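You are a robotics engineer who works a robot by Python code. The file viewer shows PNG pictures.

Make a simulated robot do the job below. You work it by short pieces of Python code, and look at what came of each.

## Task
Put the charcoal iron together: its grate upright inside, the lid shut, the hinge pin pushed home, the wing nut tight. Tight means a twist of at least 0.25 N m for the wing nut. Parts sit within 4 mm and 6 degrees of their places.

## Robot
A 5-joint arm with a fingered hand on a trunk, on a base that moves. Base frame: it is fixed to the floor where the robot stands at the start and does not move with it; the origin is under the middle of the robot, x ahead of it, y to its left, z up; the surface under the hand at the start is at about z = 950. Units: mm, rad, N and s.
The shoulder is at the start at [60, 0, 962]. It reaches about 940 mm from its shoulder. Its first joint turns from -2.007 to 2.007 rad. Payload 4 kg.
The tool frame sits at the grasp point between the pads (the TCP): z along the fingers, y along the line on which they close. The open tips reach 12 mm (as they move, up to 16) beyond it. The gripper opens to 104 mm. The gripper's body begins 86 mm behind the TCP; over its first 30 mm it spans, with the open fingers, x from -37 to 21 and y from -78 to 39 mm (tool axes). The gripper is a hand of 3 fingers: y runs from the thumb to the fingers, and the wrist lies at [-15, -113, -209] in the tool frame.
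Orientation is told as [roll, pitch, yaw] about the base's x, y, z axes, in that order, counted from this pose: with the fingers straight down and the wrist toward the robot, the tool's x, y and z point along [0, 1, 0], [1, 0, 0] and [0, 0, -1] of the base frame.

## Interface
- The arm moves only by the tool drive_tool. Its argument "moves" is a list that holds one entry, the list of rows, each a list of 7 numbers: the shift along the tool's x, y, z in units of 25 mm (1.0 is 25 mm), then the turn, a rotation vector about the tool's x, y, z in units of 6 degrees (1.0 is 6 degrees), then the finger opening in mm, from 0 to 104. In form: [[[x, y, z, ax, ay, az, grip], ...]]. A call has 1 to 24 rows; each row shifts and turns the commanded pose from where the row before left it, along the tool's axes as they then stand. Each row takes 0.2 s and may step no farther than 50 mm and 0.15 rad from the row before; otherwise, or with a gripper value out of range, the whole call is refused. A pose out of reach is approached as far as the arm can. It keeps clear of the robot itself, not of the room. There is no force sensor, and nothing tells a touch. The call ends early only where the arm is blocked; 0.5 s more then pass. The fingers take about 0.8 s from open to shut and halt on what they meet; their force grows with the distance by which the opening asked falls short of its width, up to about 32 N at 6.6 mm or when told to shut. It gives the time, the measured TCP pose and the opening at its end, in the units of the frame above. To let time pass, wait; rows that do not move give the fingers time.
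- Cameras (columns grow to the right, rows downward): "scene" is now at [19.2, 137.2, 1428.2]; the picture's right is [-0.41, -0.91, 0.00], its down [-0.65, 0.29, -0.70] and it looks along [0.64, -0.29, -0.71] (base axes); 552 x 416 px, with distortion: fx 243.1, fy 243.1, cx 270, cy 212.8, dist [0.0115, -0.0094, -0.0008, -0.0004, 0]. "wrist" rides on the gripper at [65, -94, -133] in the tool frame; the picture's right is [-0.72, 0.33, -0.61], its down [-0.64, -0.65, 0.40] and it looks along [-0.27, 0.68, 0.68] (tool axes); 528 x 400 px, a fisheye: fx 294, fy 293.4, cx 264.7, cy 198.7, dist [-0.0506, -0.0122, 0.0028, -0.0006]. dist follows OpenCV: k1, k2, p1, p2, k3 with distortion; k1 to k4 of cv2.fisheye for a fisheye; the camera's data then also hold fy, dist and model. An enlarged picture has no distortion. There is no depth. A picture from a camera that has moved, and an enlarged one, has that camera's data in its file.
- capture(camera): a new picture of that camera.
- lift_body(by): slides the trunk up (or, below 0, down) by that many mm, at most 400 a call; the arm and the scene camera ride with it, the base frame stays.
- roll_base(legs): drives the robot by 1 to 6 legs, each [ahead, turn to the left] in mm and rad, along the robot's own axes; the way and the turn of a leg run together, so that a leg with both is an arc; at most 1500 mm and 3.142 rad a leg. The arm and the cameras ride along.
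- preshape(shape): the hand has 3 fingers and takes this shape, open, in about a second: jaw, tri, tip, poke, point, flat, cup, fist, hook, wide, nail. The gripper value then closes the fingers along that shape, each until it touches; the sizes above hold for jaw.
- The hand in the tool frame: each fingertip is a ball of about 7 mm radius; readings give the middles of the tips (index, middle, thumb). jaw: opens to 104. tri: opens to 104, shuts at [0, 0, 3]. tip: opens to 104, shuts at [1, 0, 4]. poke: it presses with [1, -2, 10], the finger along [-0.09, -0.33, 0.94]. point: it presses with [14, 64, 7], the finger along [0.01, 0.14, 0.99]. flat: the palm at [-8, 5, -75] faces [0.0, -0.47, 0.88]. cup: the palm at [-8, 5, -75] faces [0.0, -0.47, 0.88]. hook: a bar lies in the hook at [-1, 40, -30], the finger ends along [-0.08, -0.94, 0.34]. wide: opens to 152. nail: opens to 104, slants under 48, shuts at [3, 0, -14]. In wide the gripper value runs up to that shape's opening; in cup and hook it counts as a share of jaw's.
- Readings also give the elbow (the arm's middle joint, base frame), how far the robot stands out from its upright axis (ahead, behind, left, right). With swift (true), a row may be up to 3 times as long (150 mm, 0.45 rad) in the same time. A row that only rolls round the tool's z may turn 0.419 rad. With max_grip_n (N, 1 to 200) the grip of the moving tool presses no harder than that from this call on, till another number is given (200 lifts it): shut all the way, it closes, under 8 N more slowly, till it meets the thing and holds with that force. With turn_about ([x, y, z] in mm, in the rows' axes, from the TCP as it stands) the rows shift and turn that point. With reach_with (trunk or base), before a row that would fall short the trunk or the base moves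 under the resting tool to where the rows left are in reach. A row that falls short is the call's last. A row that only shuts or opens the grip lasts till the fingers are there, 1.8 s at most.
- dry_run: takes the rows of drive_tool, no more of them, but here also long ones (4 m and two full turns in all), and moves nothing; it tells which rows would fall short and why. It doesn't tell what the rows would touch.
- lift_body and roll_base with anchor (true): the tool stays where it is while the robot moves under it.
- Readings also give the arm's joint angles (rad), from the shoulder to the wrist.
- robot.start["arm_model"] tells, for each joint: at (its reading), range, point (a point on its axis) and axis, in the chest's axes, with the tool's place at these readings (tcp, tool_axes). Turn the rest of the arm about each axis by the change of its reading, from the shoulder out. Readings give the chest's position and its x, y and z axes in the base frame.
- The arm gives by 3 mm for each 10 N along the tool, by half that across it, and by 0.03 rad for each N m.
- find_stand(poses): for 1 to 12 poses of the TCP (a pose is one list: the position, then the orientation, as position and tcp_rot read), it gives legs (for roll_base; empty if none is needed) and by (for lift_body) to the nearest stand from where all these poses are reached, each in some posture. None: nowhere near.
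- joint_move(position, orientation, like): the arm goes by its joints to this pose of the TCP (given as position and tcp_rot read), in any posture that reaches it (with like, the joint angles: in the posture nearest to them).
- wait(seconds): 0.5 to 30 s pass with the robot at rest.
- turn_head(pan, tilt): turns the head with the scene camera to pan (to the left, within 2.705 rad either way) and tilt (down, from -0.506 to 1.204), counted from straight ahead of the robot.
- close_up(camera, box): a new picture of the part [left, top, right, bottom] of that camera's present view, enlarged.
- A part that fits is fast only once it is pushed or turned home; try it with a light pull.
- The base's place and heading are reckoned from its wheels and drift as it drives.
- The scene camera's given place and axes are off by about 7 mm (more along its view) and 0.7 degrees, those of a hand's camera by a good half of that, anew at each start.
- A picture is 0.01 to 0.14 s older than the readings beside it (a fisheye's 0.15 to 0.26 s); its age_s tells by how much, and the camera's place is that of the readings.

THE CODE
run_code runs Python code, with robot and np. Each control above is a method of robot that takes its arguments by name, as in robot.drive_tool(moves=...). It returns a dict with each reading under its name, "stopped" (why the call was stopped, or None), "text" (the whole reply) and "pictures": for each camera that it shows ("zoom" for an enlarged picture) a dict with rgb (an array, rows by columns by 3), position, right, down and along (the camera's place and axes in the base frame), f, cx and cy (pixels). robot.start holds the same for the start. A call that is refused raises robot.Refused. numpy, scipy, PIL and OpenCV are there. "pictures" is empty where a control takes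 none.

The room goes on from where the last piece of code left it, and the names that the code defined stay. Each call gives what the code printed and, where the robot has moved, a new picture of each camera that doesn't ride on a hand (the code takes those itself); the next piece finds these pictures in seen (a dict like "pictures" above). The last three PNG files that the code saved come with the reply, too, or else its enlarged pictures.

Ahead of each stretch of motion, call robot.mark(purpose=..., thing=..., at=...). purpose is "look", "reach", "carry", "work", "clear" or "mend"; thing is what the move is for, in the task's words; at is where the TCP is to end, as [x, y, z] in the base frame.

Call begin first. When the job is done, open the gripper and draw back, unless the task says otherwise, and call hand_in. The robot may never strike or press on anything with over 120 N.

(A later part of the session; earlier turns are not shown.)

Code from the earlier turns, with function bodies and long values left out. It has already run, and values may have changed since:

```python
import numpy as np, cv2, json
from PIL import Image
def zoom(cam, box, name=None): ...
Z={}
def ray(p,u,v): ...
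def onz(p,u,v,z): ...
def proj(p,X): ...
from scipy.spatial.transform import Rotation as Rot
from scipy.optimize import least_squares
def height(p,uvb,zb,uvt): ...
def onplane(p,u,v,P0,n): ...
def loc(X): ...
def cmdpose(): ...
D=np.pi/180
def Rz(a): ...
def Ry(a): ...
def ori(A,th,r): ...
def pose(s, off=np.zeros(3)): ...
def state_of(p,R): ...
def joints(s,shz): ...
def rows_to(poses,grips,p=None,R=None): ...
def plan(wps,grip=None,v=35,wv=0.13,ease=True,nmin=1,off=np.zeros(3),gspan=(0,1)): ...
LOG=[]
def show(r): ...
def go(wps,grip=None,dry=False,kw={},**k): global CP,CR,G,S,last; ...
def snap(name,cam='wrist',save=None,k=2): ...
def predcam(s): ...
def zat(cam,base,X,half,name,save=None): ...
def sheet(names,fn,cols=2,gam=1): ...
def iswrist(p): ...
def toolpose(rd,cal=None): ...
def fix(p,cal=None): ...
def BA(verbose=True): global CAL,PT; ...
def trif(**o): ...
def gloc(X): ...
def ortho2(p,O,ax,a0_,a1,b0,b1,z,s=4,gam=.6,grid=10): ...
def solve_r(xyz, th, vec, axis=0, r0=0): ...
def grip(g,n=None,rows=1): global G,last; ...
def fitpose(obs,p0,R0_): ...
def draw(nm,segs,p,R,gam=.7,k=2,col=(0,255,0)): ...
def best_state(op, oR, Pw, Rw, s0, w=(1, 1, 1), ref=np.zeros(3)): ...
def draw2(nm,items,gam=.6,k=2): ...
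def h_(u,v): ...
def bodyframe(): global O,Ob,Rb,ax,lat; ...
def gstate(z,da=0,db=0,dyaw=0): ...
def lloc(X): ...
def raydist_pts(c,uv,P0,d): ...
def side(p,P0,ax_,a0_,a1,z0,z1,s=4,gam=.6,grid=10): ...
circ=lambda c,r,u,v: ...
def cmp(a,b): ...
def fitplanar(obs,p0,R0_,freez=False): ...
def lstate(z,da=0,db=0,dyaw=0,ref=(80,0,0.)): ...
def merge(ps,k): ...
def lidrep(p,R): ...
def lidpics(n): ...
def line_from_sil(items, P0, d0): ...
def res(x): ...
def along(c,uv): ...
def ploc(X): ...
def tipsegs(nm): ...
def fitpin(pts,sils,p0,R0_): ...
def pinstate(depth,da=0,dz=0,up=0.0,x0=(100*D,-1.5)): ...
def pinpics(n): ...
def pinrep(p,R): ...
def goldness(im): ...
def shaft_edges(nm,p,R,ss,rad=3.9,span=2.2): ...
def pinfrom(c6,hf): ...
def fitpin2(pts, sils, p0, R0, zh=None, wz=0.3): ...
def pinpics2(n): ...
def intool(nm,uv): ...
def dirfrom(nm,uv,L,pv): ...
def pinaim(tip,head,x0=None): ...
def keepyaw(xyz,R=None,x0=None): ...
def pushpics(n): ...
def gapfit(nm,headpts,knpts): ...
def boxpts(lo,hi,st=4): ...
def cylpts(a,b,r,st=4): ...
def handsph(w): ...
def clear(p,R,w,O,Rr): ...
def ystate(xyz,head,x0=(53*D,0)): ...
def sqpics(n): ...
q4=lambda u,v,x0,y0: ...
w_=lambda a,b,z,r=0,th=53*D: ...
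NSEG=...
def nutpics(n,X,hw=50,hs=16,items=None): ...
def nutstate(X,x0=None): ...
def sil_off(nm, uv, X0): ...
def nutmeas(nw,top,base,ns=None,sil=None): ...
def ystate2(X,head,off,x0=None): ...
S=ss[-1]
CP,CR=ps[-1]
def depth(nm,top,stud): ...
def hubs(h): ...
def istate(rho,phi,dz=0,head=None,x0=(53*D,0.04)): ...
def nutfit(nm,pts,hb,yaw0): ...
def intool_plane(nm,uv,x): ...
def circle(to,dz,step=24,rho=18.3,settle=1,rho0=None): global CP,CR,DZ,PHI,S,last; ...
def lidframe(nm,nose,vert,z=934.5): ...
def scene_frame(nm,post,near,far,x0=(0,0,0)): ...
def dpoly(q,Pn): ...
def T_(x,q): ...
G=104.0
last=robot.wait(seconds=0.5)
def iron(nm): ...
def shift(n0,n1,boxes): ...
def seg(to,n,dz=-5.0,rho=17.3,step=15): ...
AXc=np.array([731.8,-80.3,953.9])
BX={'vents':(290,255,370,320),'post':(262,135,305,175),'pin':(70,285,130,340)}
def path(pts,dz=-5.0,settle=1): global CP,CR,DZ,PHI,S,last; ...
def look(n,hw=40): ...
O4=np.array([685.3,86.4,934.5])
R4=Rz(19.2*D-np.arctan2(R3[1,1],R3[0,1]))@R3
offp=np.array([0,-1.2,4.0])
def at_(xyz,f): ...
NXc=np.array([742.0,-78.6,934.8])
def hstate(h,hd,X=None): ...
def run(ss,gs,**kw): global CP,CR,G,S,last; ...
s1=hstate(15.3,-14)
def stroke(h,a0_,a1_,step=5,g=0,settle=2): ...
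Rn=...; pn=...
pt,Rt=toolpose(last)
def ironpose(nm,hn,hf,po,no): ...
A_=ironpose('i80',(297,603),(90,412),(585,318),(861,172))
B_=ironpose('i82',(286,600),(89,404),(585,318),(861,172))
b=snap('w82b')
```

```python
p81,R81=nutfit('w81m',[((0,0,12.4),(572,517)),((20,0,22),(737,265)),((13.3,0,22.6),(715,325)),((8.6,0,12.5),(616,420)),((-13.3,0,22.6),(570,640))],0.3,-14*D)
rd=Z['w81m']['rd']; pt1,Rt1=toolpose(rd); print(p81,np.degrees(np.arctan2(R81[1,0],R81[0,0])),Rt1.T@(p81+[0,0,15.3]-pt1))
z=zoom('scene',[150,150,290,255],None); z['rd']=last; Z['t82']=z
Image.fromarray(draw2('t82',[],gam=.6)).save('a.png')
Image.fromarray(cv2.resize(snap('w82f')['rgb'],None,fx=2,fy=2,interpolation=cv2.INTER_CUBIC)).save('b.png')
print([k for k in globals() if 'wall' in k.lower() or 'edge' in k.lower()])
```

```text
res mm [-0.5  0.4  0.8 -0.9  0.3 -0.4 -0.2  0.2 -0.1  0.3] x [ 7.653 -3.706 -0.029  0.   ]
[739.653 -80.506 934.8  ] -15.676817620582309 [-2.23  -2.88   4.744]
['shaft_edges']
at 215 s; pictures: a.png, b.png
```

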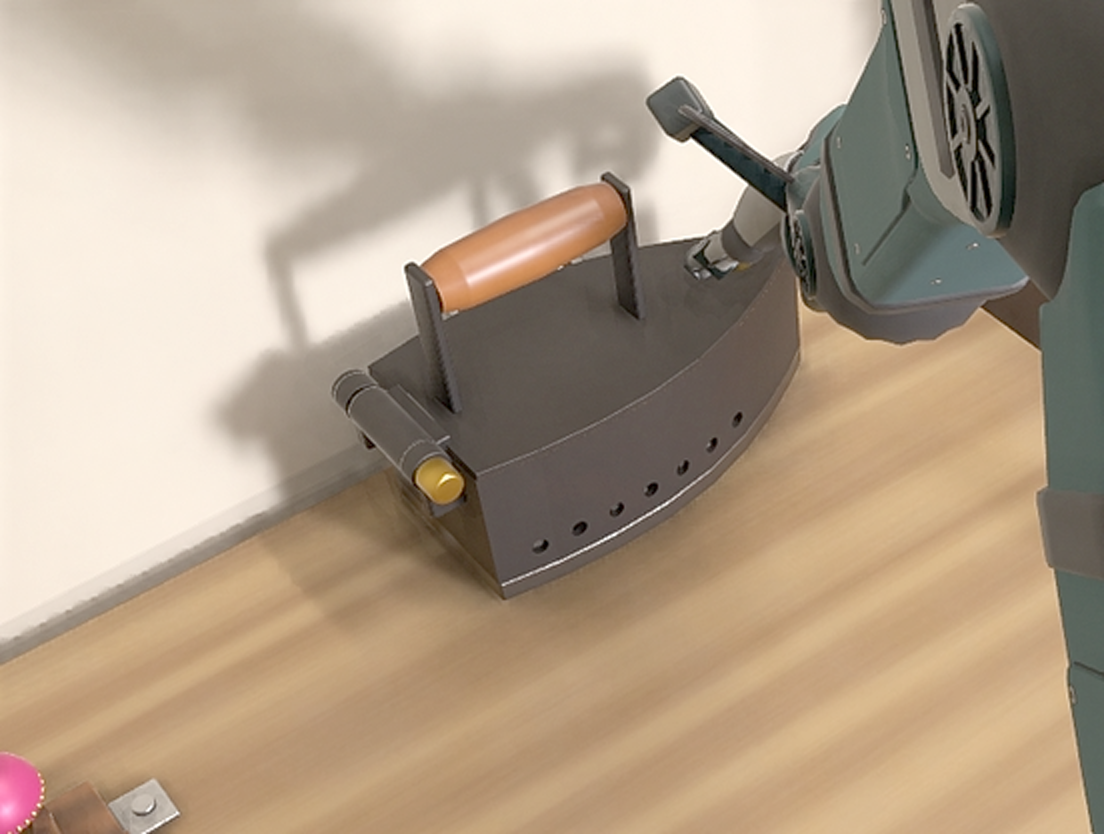

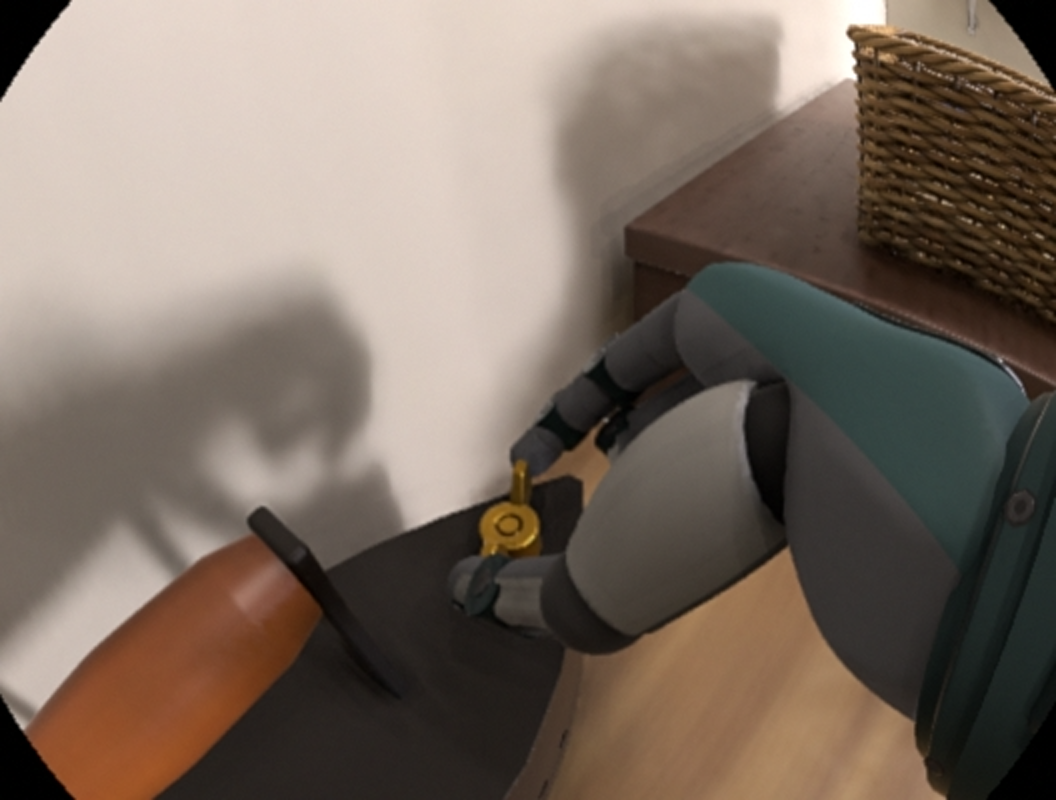

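```python
c=fix('t82'); E=np.array([onz(c,*h_(*u),849) for u in [(0,664),(200,565),(370,477)]]); e4=onz(fix('i80'),*h_(997,148),849)
print(E,e4); t=(e4-E[0]); t/=np.linalg.norm(t); nrm=np.array([-t[1],t[0],0]); print(np.degrees(np.arctan2(nrm[1],nrm[0])), (E-e4)@nrm)
for nm,p in [('far heel corner',[732.1,101.2,849]),('stud',[739.6,-79.5,849])]: print(nm,(e4-np.array(p))@nrm)
c=fix('i82'); 
for u in [(25,445),(45,415),(80,415)]: p=onz(c,*h_(*u),937); print(p,(e4-p)@nrm)
# the iron's place at the start
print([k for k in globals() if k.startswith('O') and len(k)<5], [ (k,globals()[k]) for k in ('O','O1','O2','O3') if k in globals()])
print([ (k,np.degrees(np.arctan2(globals()[k][1,1],globals()[k][0,1]))) for k in ('RI','R1','R2','R3','Ri') if k in globals() and getattr(globals()[k],'shape',None)==(3,3)])
```

```text
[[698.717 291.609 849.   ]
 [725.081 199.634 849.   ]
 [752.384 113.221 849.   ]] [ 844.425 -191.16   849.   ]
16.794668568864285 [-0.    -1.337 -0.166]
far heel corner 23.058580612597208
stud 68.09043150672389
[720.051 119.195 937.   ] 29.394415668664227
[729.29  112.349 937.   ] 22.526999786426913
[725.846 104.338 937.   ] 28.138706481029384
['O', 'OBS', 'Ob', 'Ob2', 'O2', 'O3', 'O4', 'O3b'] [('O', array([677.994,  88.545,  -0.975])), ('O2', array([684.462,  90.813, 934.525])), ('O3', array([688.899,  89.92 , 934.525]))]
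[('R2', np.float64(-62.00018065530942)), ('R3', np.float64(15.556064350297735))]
at 215 s; pictures: none, as the robot has not moved
```

```python
WB={'basket':[400,10,520,130],'dresser':[290,50,410,170],'post':[100,240,220,360],'nut':[205,205,305,305]}
def wset(tag):
    for k,bx in WB.items(): z=zoom('wrist',bx,None); z['rd']=last; Z[tag+k]=z
wset('L1')
robot.mark(purpose='clear',thing='wing nut',at=[float(v) for v in CP])
grip(50,rows=2)
wset('U1')
def cmp(t0,t1):
    for k in WB:
        a,b=Z[t0+k],Z[t1+k]; g0,g1=[cv2.GaussianBlur(cv2.cvtColor(x['rgb'],cv2.COLOR_RGB2GRAY).astype(np.float32),(0,0),1) for x in (a,b)]
        H=g0.shape[0]; box={'basket':(200,60,500,420),'dresser':(60,220,250,330),'post':(60,30,400,480),'nut':(170,230,360,360)}[k]
        l,t,r,bt=box; m=25; res=cv2.matchTemplate(g1[max(t-m,0):bt+m,l-m:r+m],g0[t:bt,l:r],cv2.TM_CCOEFF_NORMED); res=cv2.resize(res,None,fx=10,fy=10,interpolation=cv2.INTER_CUBIC); _,v,_,p=cv2.minMaxLoc(res)
        du,dv=(p[0]-4.5)/10-m,(p[1]-4.5)/10+max(t-m,0)-t; print(k,round(du,2),round(dv,2),round(v,3),'mrad',round(du/a['f']*1e3,2),round(dv/a['f']*1e3,2))
cmp('L1','U1')
Image.fromarray(np.vstack([np.hstack([Z['L1'+k]['rgb'] for k in ('basket','nut')]),np.hstack([Z['U1'+k]['rgb'] for k in ('basket','nut')])])).save('a.png')
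```

```text
stopped None t 216.8 pos [738.9, -81.8, 954.3] rot [0.811, -0.001, -0.941] w 50.9 chest [0.3, 0.8, 1062.1] q [0.175, 0.597, 0.0, 1.801, 0.0, -0.246, 1.051]
  err [-1.5 -0.5  1.5] [-0.003  0.003  0.001] tips [[0.2, 32.7, 4.1], [-9.1, -4.4, -47.9], [0.2, -33.5, 2.7]]
basket -3.45 0.35 0.998 mrad -12.3 1.25
dresser -5.55 2.45 1.0 mrad -5.7 2.52
post -12.55 8.75 0.957 mrad -14.36 10.01
nut -10.95 7.25 0.991 mrad -7.62 5.04
at 217 s; pictures: scene, a.png
```

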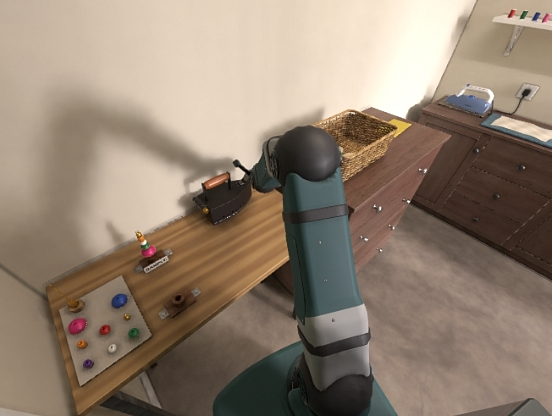

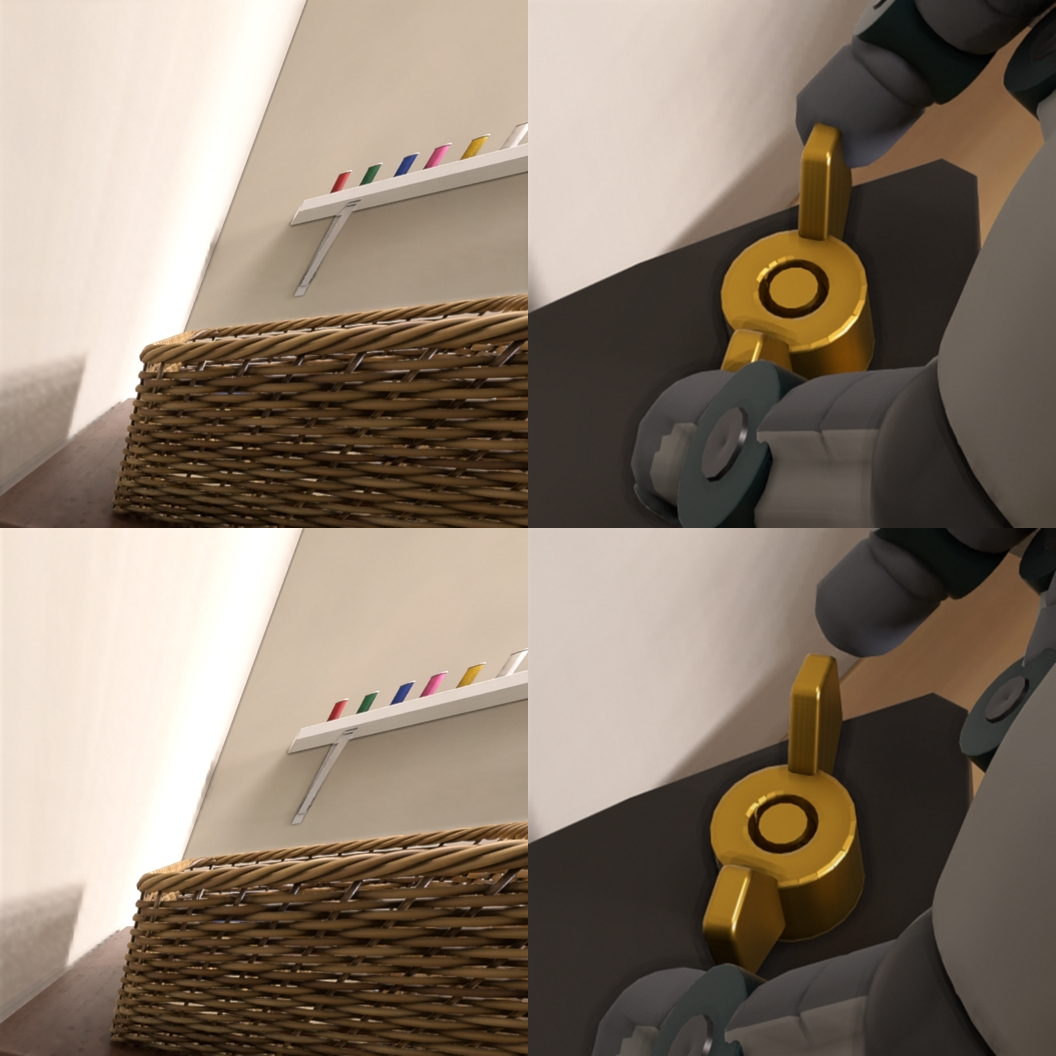

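```python
def flow(n0,n1,u,v,hw=22,m=22):
    g0,g1=[cv2.GaussianBlur(cv2.cvtColor(Z[n]['rgb'],cv2.COLOR_RGB2GRAY).astype(np.float32),(0,0),1) for n in (n0,n1)]
    l,t=max(u-hw-m,0),max(v-hw-m,0)
    res=cv2.matchTemplate(g1[t:v+hw+m,l:u+hw+m],g0[v-hw:v+hw,u-hw:u+hw],cv2.TM_CCOEFF_NORMED); res=cv2.resize(res,None,fx=20,fy=20,interpolation=cv2.INTER_CUBIC); _,q,_,p=cv2.minMaxLoc(res)
    return np.array([(p[0]-9.5)/20+l-(u-hw),(p[1]-9.5)/20+t-(v-hw)]),q
Image.fromarray(np.hstack([Z['L1dresser']['rgb'],Z['L1post']['rgb']])).save('a.png')
def spring(t0,t1,feats):
    rows=[]
    for k,u,v,dep in feats:
        c=Z[t0+k]; f,q=flow(t0+k,t1+k,u,v)
        if dep[0]=='z': X=onz(c,u,v,dep[1])
        else: o,d=ray(c,u,v); X=o+d/np.linalg.norm(d)*dep[1]
        rows.append((c,X,f)); print(k,u,v,f.round(2),round(q,3),X.round())
    P0=np.array(Z[t0+'nut']['rd']['position'])
    def res(x):
        R=Rot.from_rotvec(x[:3]).as_matrix(); out=[]
        for c,X,f in rows: out.append((proj(c,P0+R.T@(X-P0-x[3:]))[0]-proj(c,X)[0]-f))
        return np.concatenate(out)
    s=least_squares(res,np.zeros(6),x_scale=[.01]*3+[1]*3); print('rot mrad',(s.x[:3]*1e3).round(1),'shift',s.x[3:].round(2),'res',res(s.x).round(1)); return s.x
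```

```text
at 217 s; pictures: a.png
```

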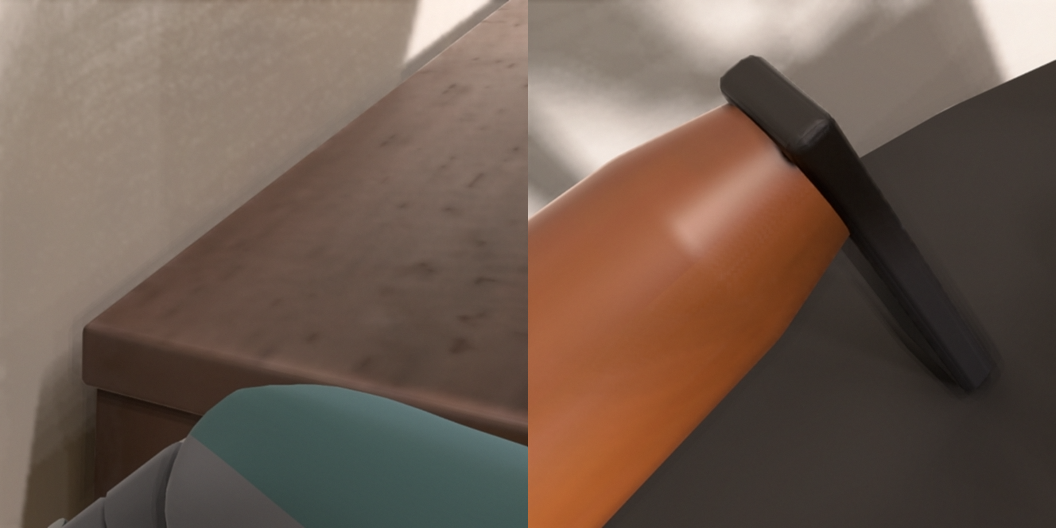

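```python
feats=[('basket',345,185,('d',2300)),('basket',300,290,('d',2300)),('basket',470,150,('d',2300)),('basket',150,355,('d',450)),('dresser',90,335,('d',370)),('dresser',455,345,('d',420)),('post',215,70,('z',1009.5)),('post',445,380,('z',934.5)),('nut',265,288,('z',947.2)),('nut',420,168,('z',934.5))]
x=spring('L1','U1',feats)
```

```text
basket 345 185 [-3.43  0.38] 1.004 [ 1195. -2247.  1386.]
basket 300 290 [-2.48 -0.32] 0.994 [ 1172. -2272.  1132.]
basket 470 150 [-3.57 -0.17] 0.996 [  957. -2293.  1387.]
basket 150 355 [-2.72  0.62] 1.0 [ 828. -443. 1067.]
dresser 90 335 [-5.42  2.62] 1.0 [ 886. -260.  932.]
dresser 455 345 [-6.27  1.88] 0.99 [ 814. -373.  913.]
post 215 70 [-11.47   6.88] 0.983 [ 728.  -19. 1010.]
post 445 380 [-8.23  5.57] 0.994 [714. -22. 934.]
nut 265 288 [-10.62   7.48] 1.005 [739. -78. 947.]
nut 420 168 [-8.57  6.18] 1.0 [ 751. -110.  934.]
rot mrad [ 1.3 -3.3 -2.6] shift [-0.33 -1.49  0.48] res [ 0.2  0.   0.2  0.3 -0.3  0.3 -0.   0.1  0.2  0.3  1.  -0.4 -0.1  0.4  1.1  0.3 -0.3 -0.4 -1.  -0.2]
at 217 s; pictures: none, as the robot has not moved
```

```python
NXc=np.array([739.6,-79.2,934.8]); AXc[:2]=NXc[:2]
hs_=[-51,-46,-39,-31,-22,-13,-4,4,9,10,10]; hh=[15.3,15.3,15,14.5,13.5,12.5,11.3,10.2,9.4,9.2,9.2]; gg=[50,50,50,50,46,42,38,34,32,30,30]
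ss=[hstate(h,a) for h,a in zip(hh,hs_)]
ps=[pose(s)[:2] for s in ss]; rows=np.array(rows_to(ps,gg)); print((np.linalg.norm(rows[:,3:6],axis=1)*6*D).round(3))
if (np.linalg.norm(rows[:,3:6],axis=1)*6*D).max()>.148:
    al=np.linspace(-54,10,80); st=np.array([hstate(12,a) for a in al]); Rs=[pose(s)[1] for s in st]; L=np.r_[0,np.cumsum([Rot.from_matrix(a.T@b).magnitude() for a,b in zip(Rs,Rs[1:])])]
    n=int(np.ceil(L[-1]/.135))+1; w=np.ones(n); w[0]=w[-1]=.5; a_=np.interp(np.cumsum(w)/w.sum()*L[-1],L,al); a_=np.r_[a_,10]
    ss=[hstate(h,a) for h,a in zip(np.interp(a_,hs_[:-1],hh[:-1]),a_)]; gg=list(np.interp(a_,hs_[:-1],gg[:-1])); print(a_.round())
p,R,_=pose(ss[-1]); print(clear(p,R,30,O4,R4))
robot.mark(purpose='reach',thing='wing nut',at=[float(v) for v in ss[-1][:3]])
run(ss,gg)
iron('i83'); Z['i0']=Z['i82b']; look(83,55)
```

```text
[0.114 0.158 0.189 0.193 0.202 0.195 0.192 0.172 0.109 0.022 0.   ]
[-52. -49. -44. -39. -34. -29. -23. -17. -11.  -5.   1.   7.  10.  10.]
{'post': (np.float64(26.4), np.float64(15.3)), 'handle': (np.float64(29.3), np.float64(19.4)), 'lid': (np.float64(2.7), np.float64(68.4)), 'hinge': (np.float64(156.4), np.float64(118.8)), 'bmax': 54}
stopped None t 220.0 pos [739.3, -78.1, 948.3] rot [-0.229, 0.003, 0.177] w 29.9 chest [0.3, 0.9, 1062.0] q [0.115, 0.679, 0.0, 1.422, 0.0, 0.365, -0.37]
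  err [-1.3  0.   0.4] [-0.002  0.003  0.002] tips [[0.0, 21.6, 3.9], [-9.1, -4.4, -47.9], [0.1, -23.1, 3.6]]
{'vents': (-0.6, -0.2, 0.99), 'post': (-0.4, -0.4, 0.98), 'pin': (-0.8, -0.4, 1.0)}
at 220 s; pictures: scene, a.png, b.png
```

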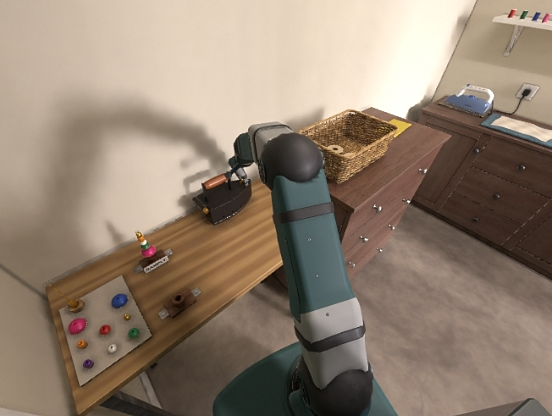

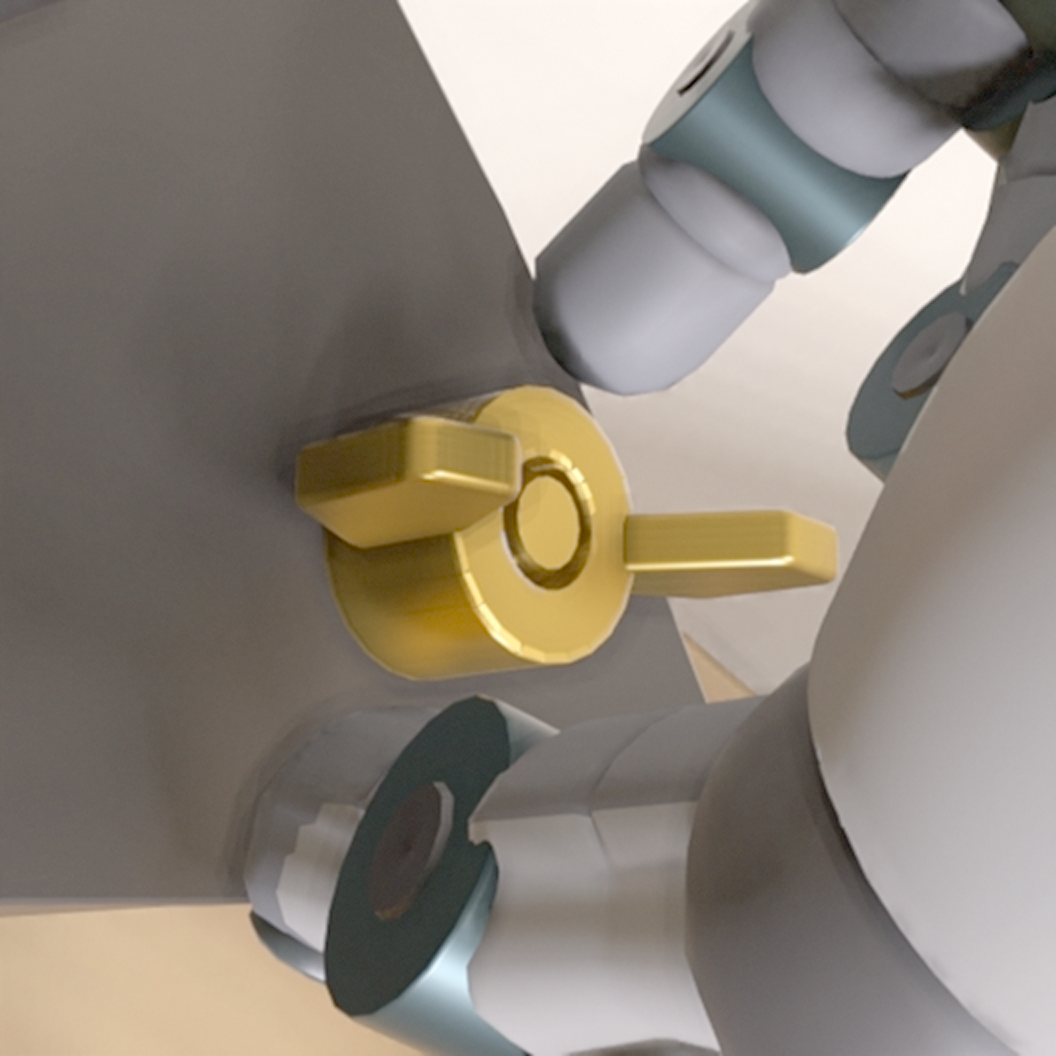

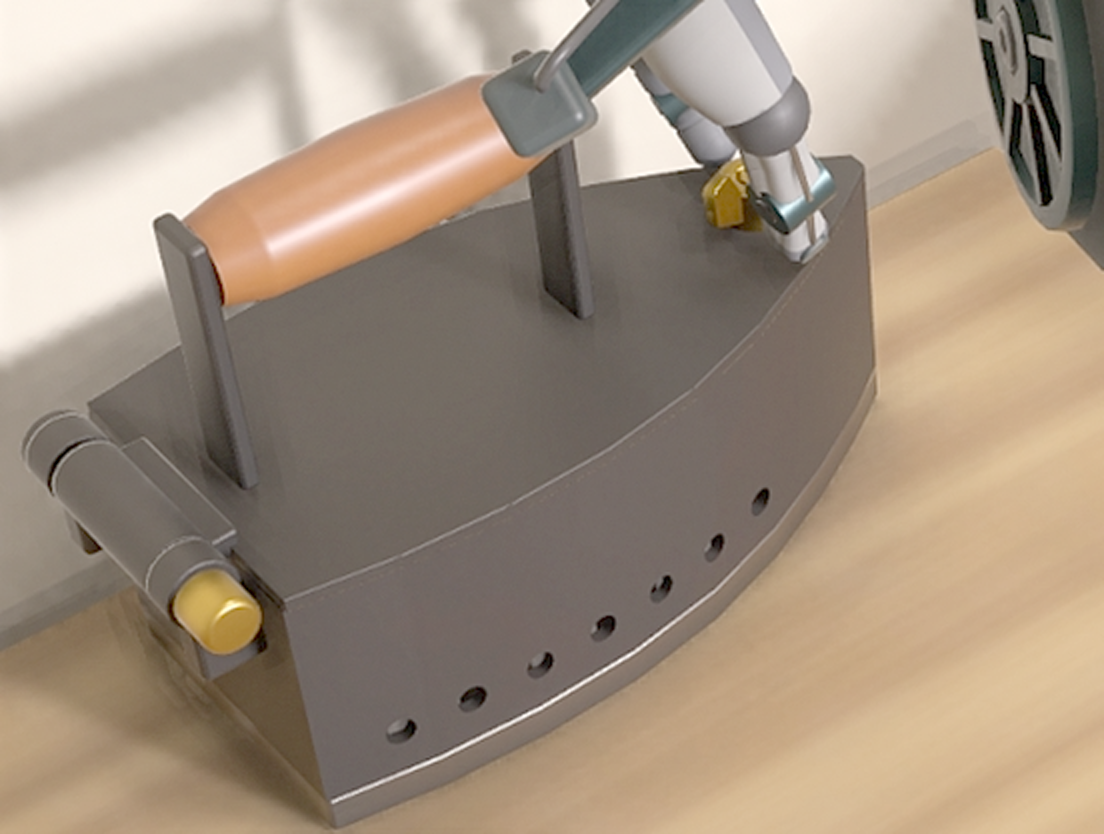

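```python
pn,Rn=nutfit('w83m',[((0,0,12.4),(549,525)),((20,0,22),(832,545)),((13.3,0,22.6),(783,537)),((8.6,0,12.5),(627,541)),((-13.3,0,22.6),(512,455)),((-20,0,22),(415,447)),((-19.9,0,10.3),(300,478))],0.1,-50*D)
print(pn,np.degrees(np.arctan2(Rn[1,0],Rn[0,0])))
pt,Rt=toolpose(last); print('nut pinch pt in tool',Rt.T@(pn+[0,0,9.2]-pt), np.degrees(np.arctan2(Rt[1,1],Rt[0,1])))
Image.fromarray(draw2('w83m',[(NSEG,pn,Rn,(0,255,0)),tipsegs('w83m')],gam=.5)).save('a.png')
# free-height fit, to see how high the hand really is
obs=[('w83m',m,h_(*uv)) for m,uv in [((0,0,12.4),(549,525)),((20,0,22),(832,545)),((13.3,0,22.6),(783,537)),((8.6,0,12.5),(627,541)),((-13.3,0,22.6),(512,455)),((-20,0,22),(415,447)),((-19.9,0,10.3),(300,478))]]
sc=robot.capture(camera='scene')['pictures']['scene']; zat('scene',sc,NXc+[0,0,10],12,'s83'); Image.fromarray(draw2('s83',[(NSEG,pn,Rn,(0,255,0)),tipsegs('s83')],gam=.5)).save('b.png')
```

```text
res mm [-0.8 -0.2  0.7  0.2  0.4 -0.3 -0.1  0.   0.   0.5  0.5 -0.1 -0.9 -0.2] x [ 7.464 -1.887  0.     0.   ]
[739.464 -78.687 934.6  ] -49.99013348578687
nut pinch pt in tool [0.43  0.071 4.52 ] 10.141352973815572
at 220 s; pictures: a.png, b.png
```

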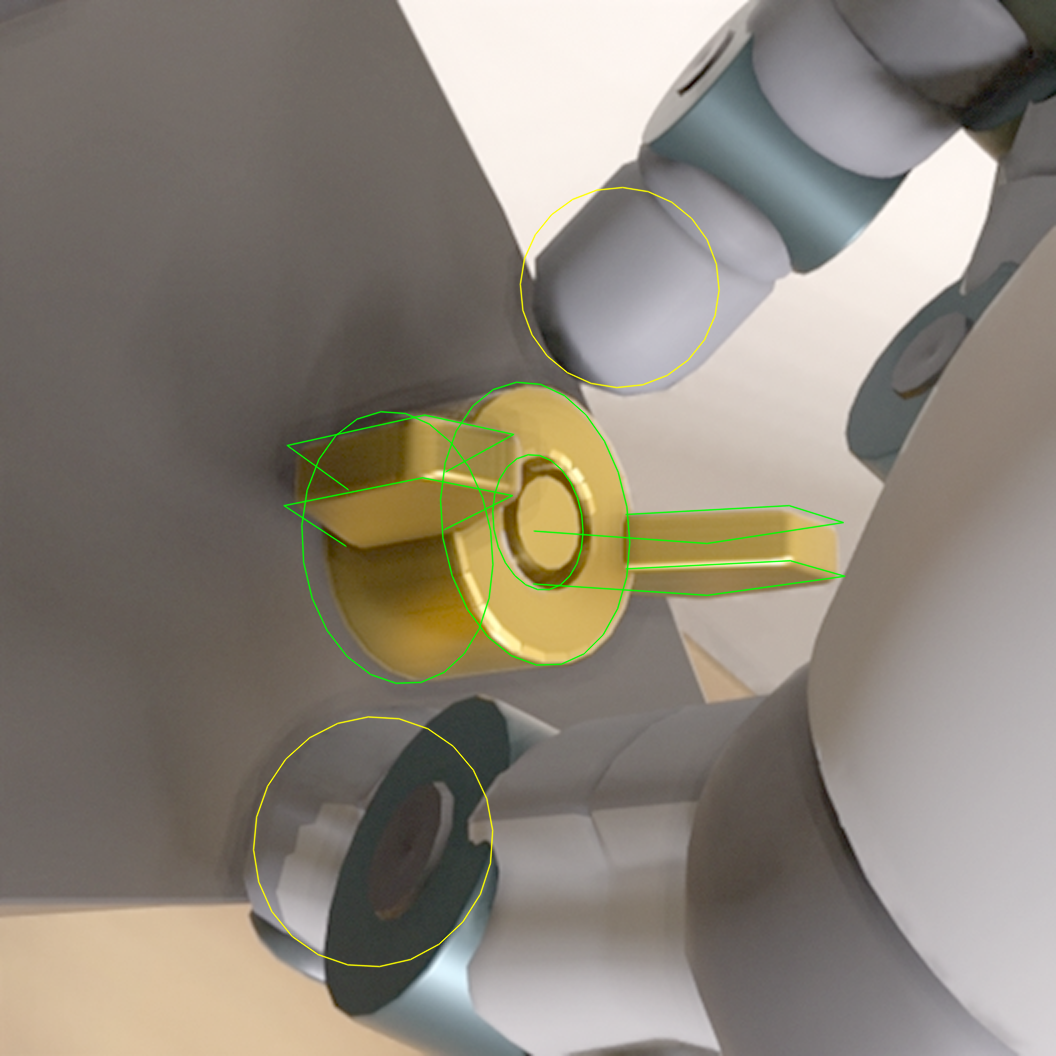

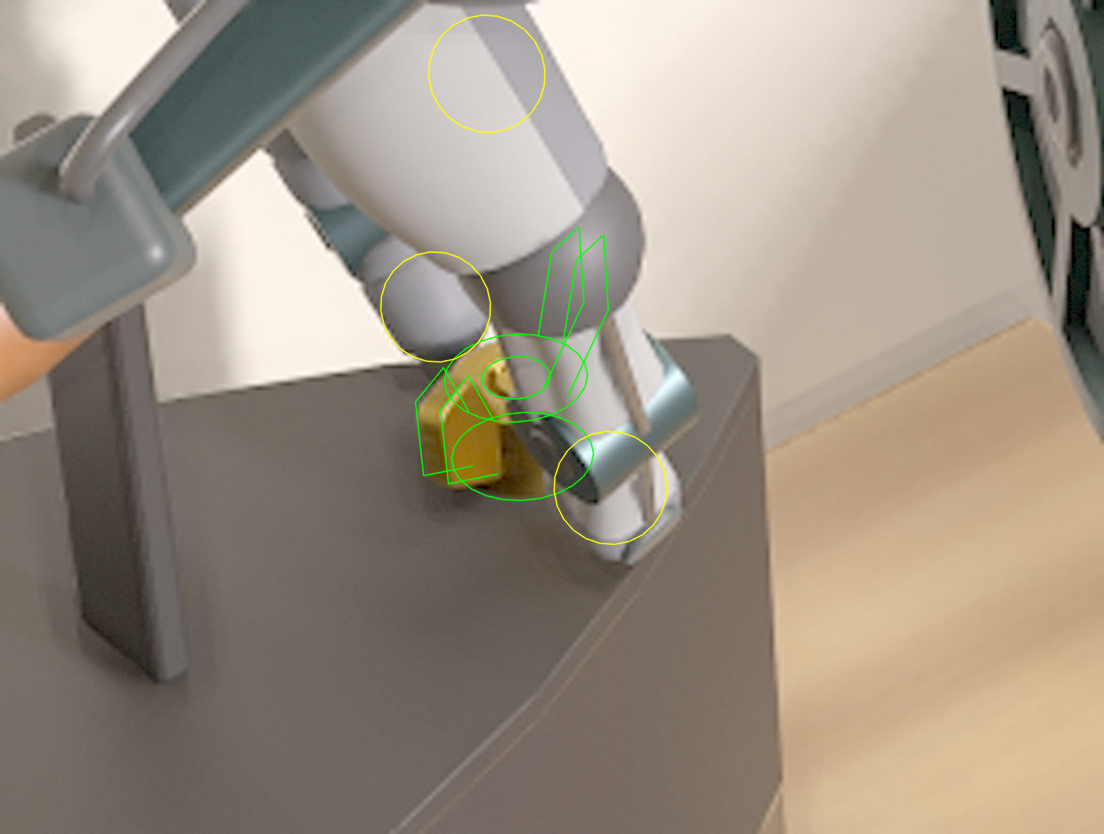

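```python
robot.mark(purpose='work',thing='wing nut',at=[float(v) for v in hstate(9.2,-5)[:3]])
grip(0)
look(84,55); Image.fromarray(draw2('w84m',[],gam=.5)).save('c.png')
stroke(9.2,10,-5,step=4)
look(85,55)
```

```text
stopped None t 221.7 pos [739.2, -77.7, 948.4] rot [-0.227, 0.003, 0.177] w 11.2 chest [0.2, 0.9, 1062.1] q [0.115, 0.679, 0.0, 1.422, 0.0, 0.363, -0.368]
  err [-1.4  0.4  0.5] [0.    0.003 0.002] tips [[0.9, 13.7, 3.5], [-9.2, -3.6, -52.9], [-0.9, -9.8, 2.0]]
{'vents': (-1.4, -0.2, 0.99), 'post': (-1.2, -0.4, 0.98), 'pin': (-2.0, -0.8, 0.99)}
7
stopped None t 223.6 pos [743.2, -79.0, 952.2] rot [-0.038, -0.004, -0.086] w 9.3 chest [-0.9, -0.1, 1063.5] q [0.134, 0.691, 0.0, 1.386, 0.0, 0.417, -0.065]
  err [2.4 0.2 4.2] [-0.003 -0.004  0.001] tips [[2.1, 7.3, 2.0], [-9.0, -2.8, -59.2], [-2.1, -3.9, -0.1]]
{'vents': (-2.8, 0.2, 0.95), 'post': (-1.4, 0.0, 0.99), 'pin': (-5.2, -2.6, 0.99)}
at 225 s; pictures: scene, c.png, a.png, b.png
```

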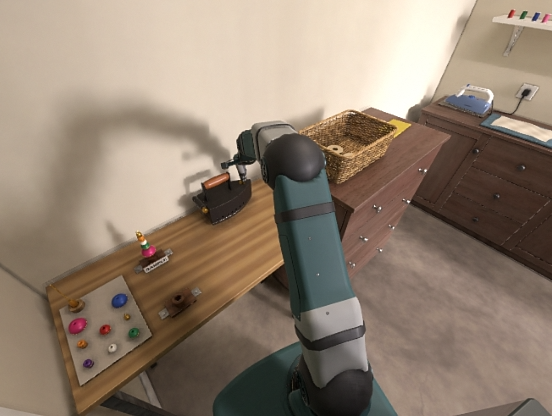

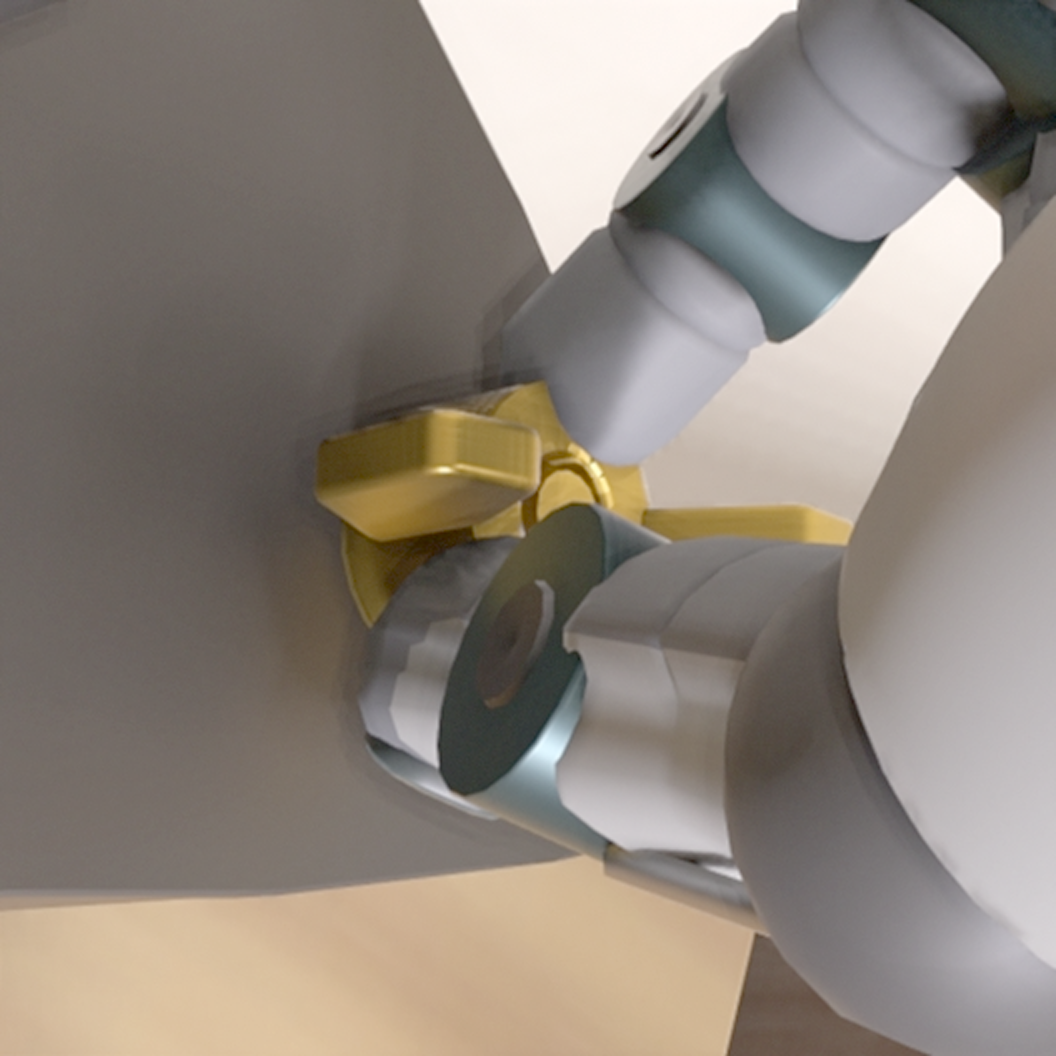

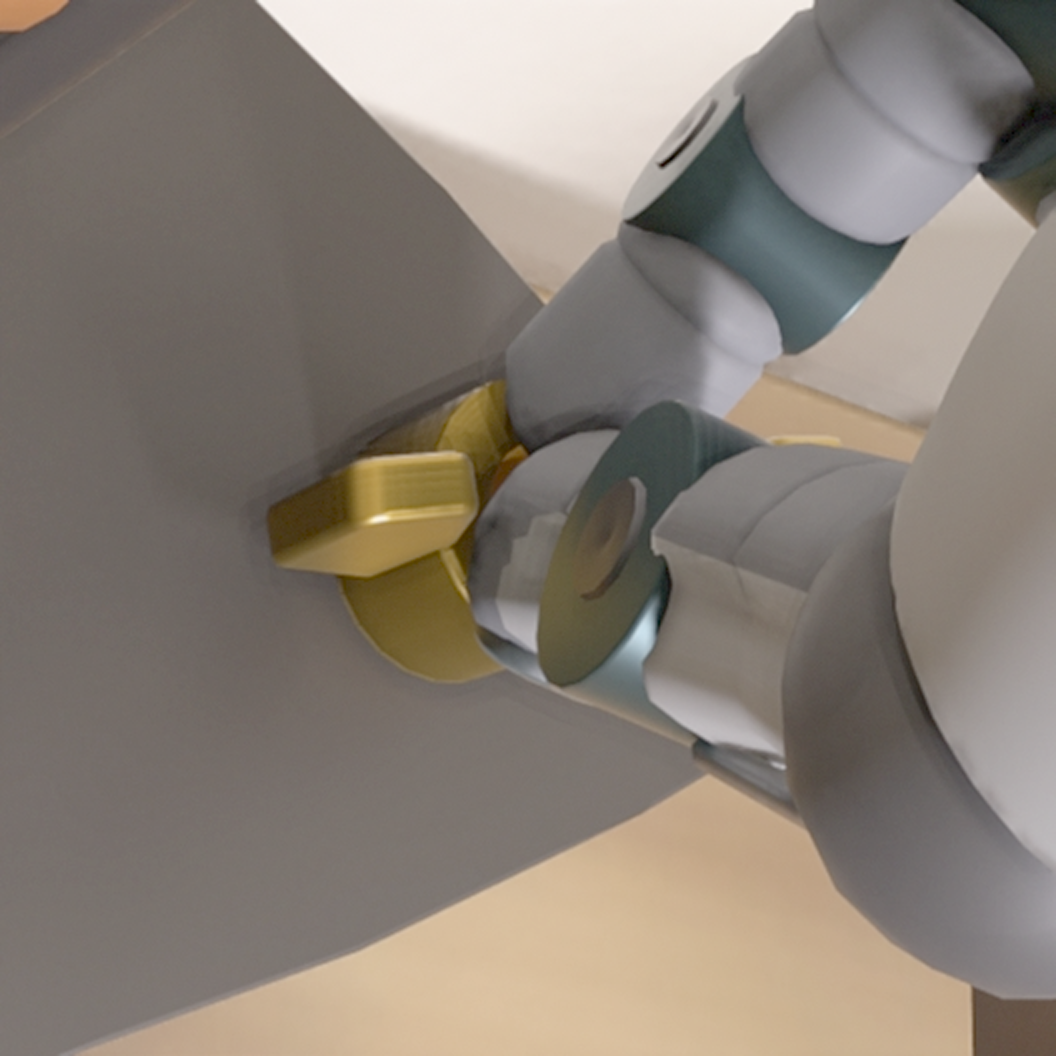

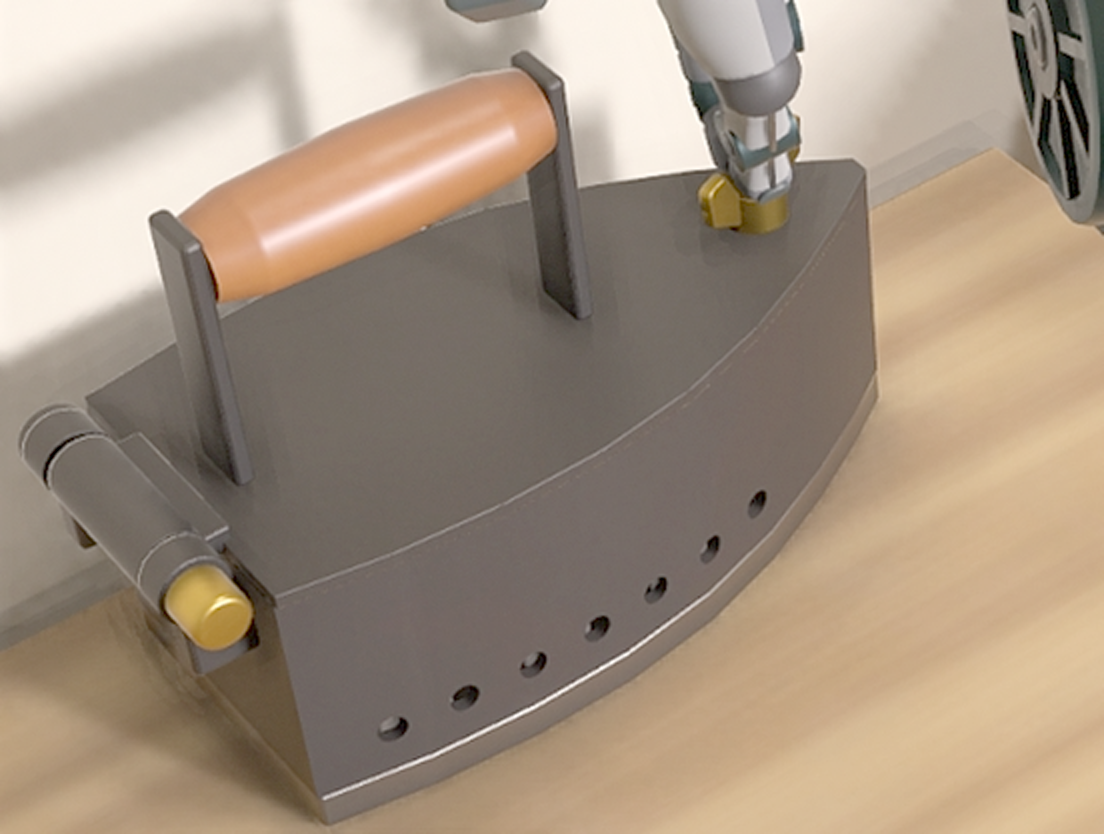

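```python
pts=[((-13.3,0,22.6),(468,482)),((-20,0,22),(364,488)),((-19.9,0,10.3),(272,535)),((-8.8,-1.8,4),(368,576)),((-8.6,-1.8,12.4),(441,551)),((20,1.8,22),(838,437))]
pn,Rn=nutfit('w85m',pts,0.1,-50*D)
print(pn,np.degrees(np.arctan2(Rn[1,0],Rn[0,0])))
Image.fromarray(draw2('w85m',[(NSEG,pn,Rn,(0,255,0))],gam=.5)).save('a.png')
def ipose(nm,hn,hf,po):
    c=fix(nm); P=np.array([onz(c,*h_(*u),934.5) for u in (hn,hf,po)])[:,:2]; m=(P[0]+P[1])/2
    print(nm,'heel',m.round(1),'post',P[2].round(1),'head',np.degrees(np.arctan2(*(P[2]-m)[::-1])).round(2),'far corner to edge',((e4[:2]-P[1])@nrm[:2]).round(1))
ipose('i80',(297,603),(90,412),(585,318)); ipose('i82',(286,600),(89,404),(585,318)); ipose('i85',(276,596),(86,397),(582,318))
sc=robot.capture(camera='scene')['pictures']['scene']; zat('scene',sc,NXc+[0,0,10],12,'s85'); Image.fromarray(draw2('s85',[(NSEG,pn,Rn,(0,255,0))],gam=.5)).save('b.png')
```

```text
res mm [ 0.1 -0.   0.5  0.1 -0.4  0.1 -0.4  0.1 -0.2 -0.3  0.6 -0.1] x [ 7.726 -1.529 -0.092  0.   ]
[739.726 -78.329 934.6  ] -55.27785277250359
i80 heel [685.3  86.4] post [715.2 -23.8] head -74.82 far corner to edge 25.8
i82 heel [687.8  87.3] post [715.1 -23.8] head -76.19 far corner to edge 23.0
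i85 heel [690.5  88.3] post [715.6 -23.2] head -77.33 far corner to edge 20.0
at 225 s; pictures: a.png, b.png
```

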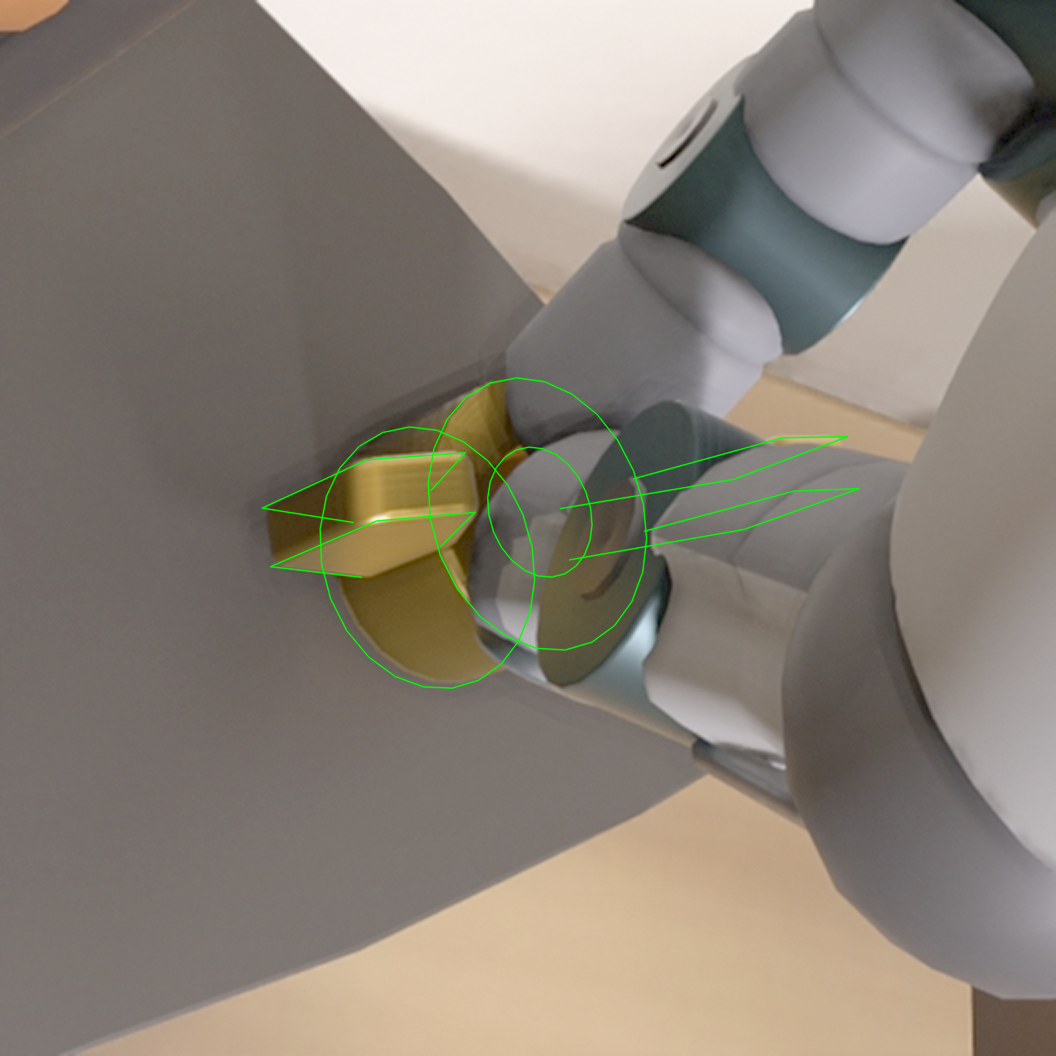

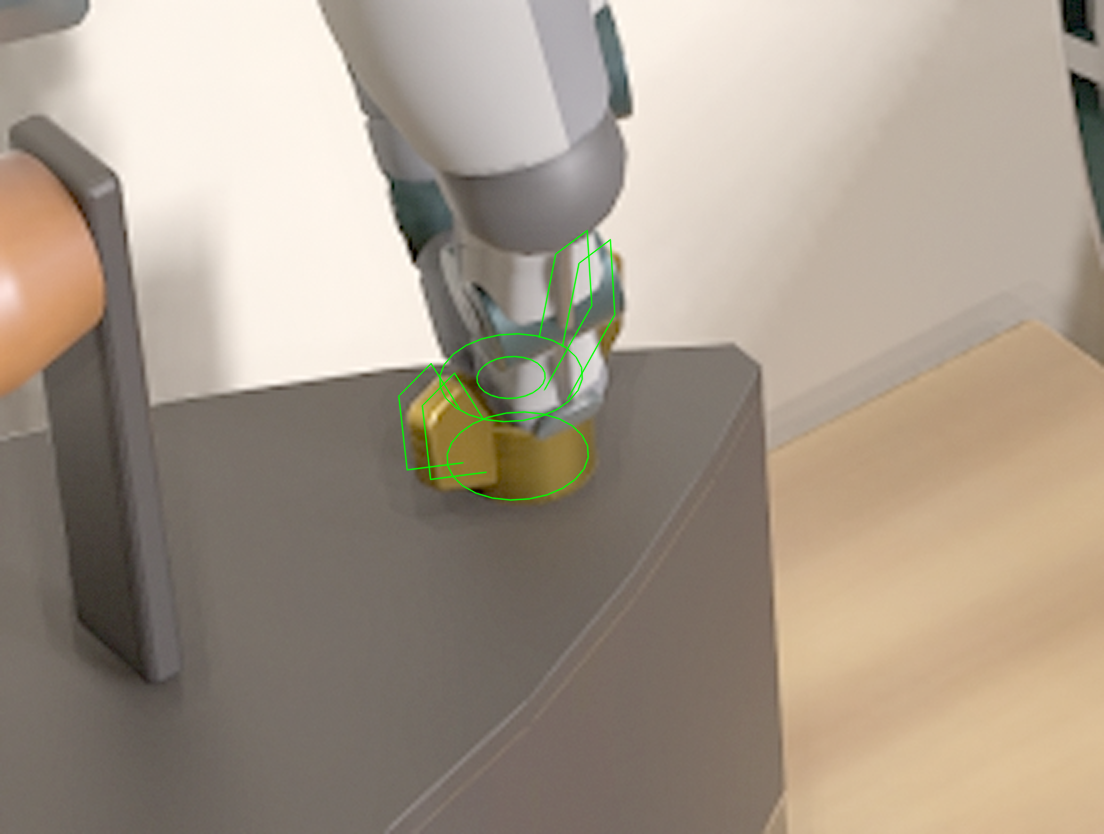

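```python
NXc=np.array([739.4,-79.0,934.8]); AXc[:2]=NXc[:2]
seq=[(16,-5,14),(20.5,-6,20),(20.5,-8,23),(18,-12,23),(15,-17,23),(14,-20,23),(14,-20,23),(14,-20,23)]
ss=[hstate(h,a) for h,a,_ in seq]
robot.mark(purpose='mend',thing='wing nut',at=[float(v) for v in ss[-1][:3]])
run(ss,[g for *_,g in seq],max_grip_n=14)
Z['i0']=Z['i85']; look(86,55)
```

```text
stopped None t 226.5 pos [742.6, -80.3, 951.7] rot [0.152, 0.0, -0.348] w 24.4 chest [0.1, -0.2, 1062.6] q [0.152, 0.674, 0.0, 1.429, 0.0, 0.375, 0.25]
  err [ 2.3 -0.3 -1.1] [ 0.    -0.     0.001] tips [[0.7, 18.7, 4.2], [-9.1, -4.2, -47.6], [0.2, -20.0, 3.5]]
{'vents': (-1.4, 0.2, 0.99), 'post': (-0.8, -0.4, 0.99), 'pin': (-2.4, -0.8, 1.0)}
at 227 s; pictures: scene, a.png, b.png
```

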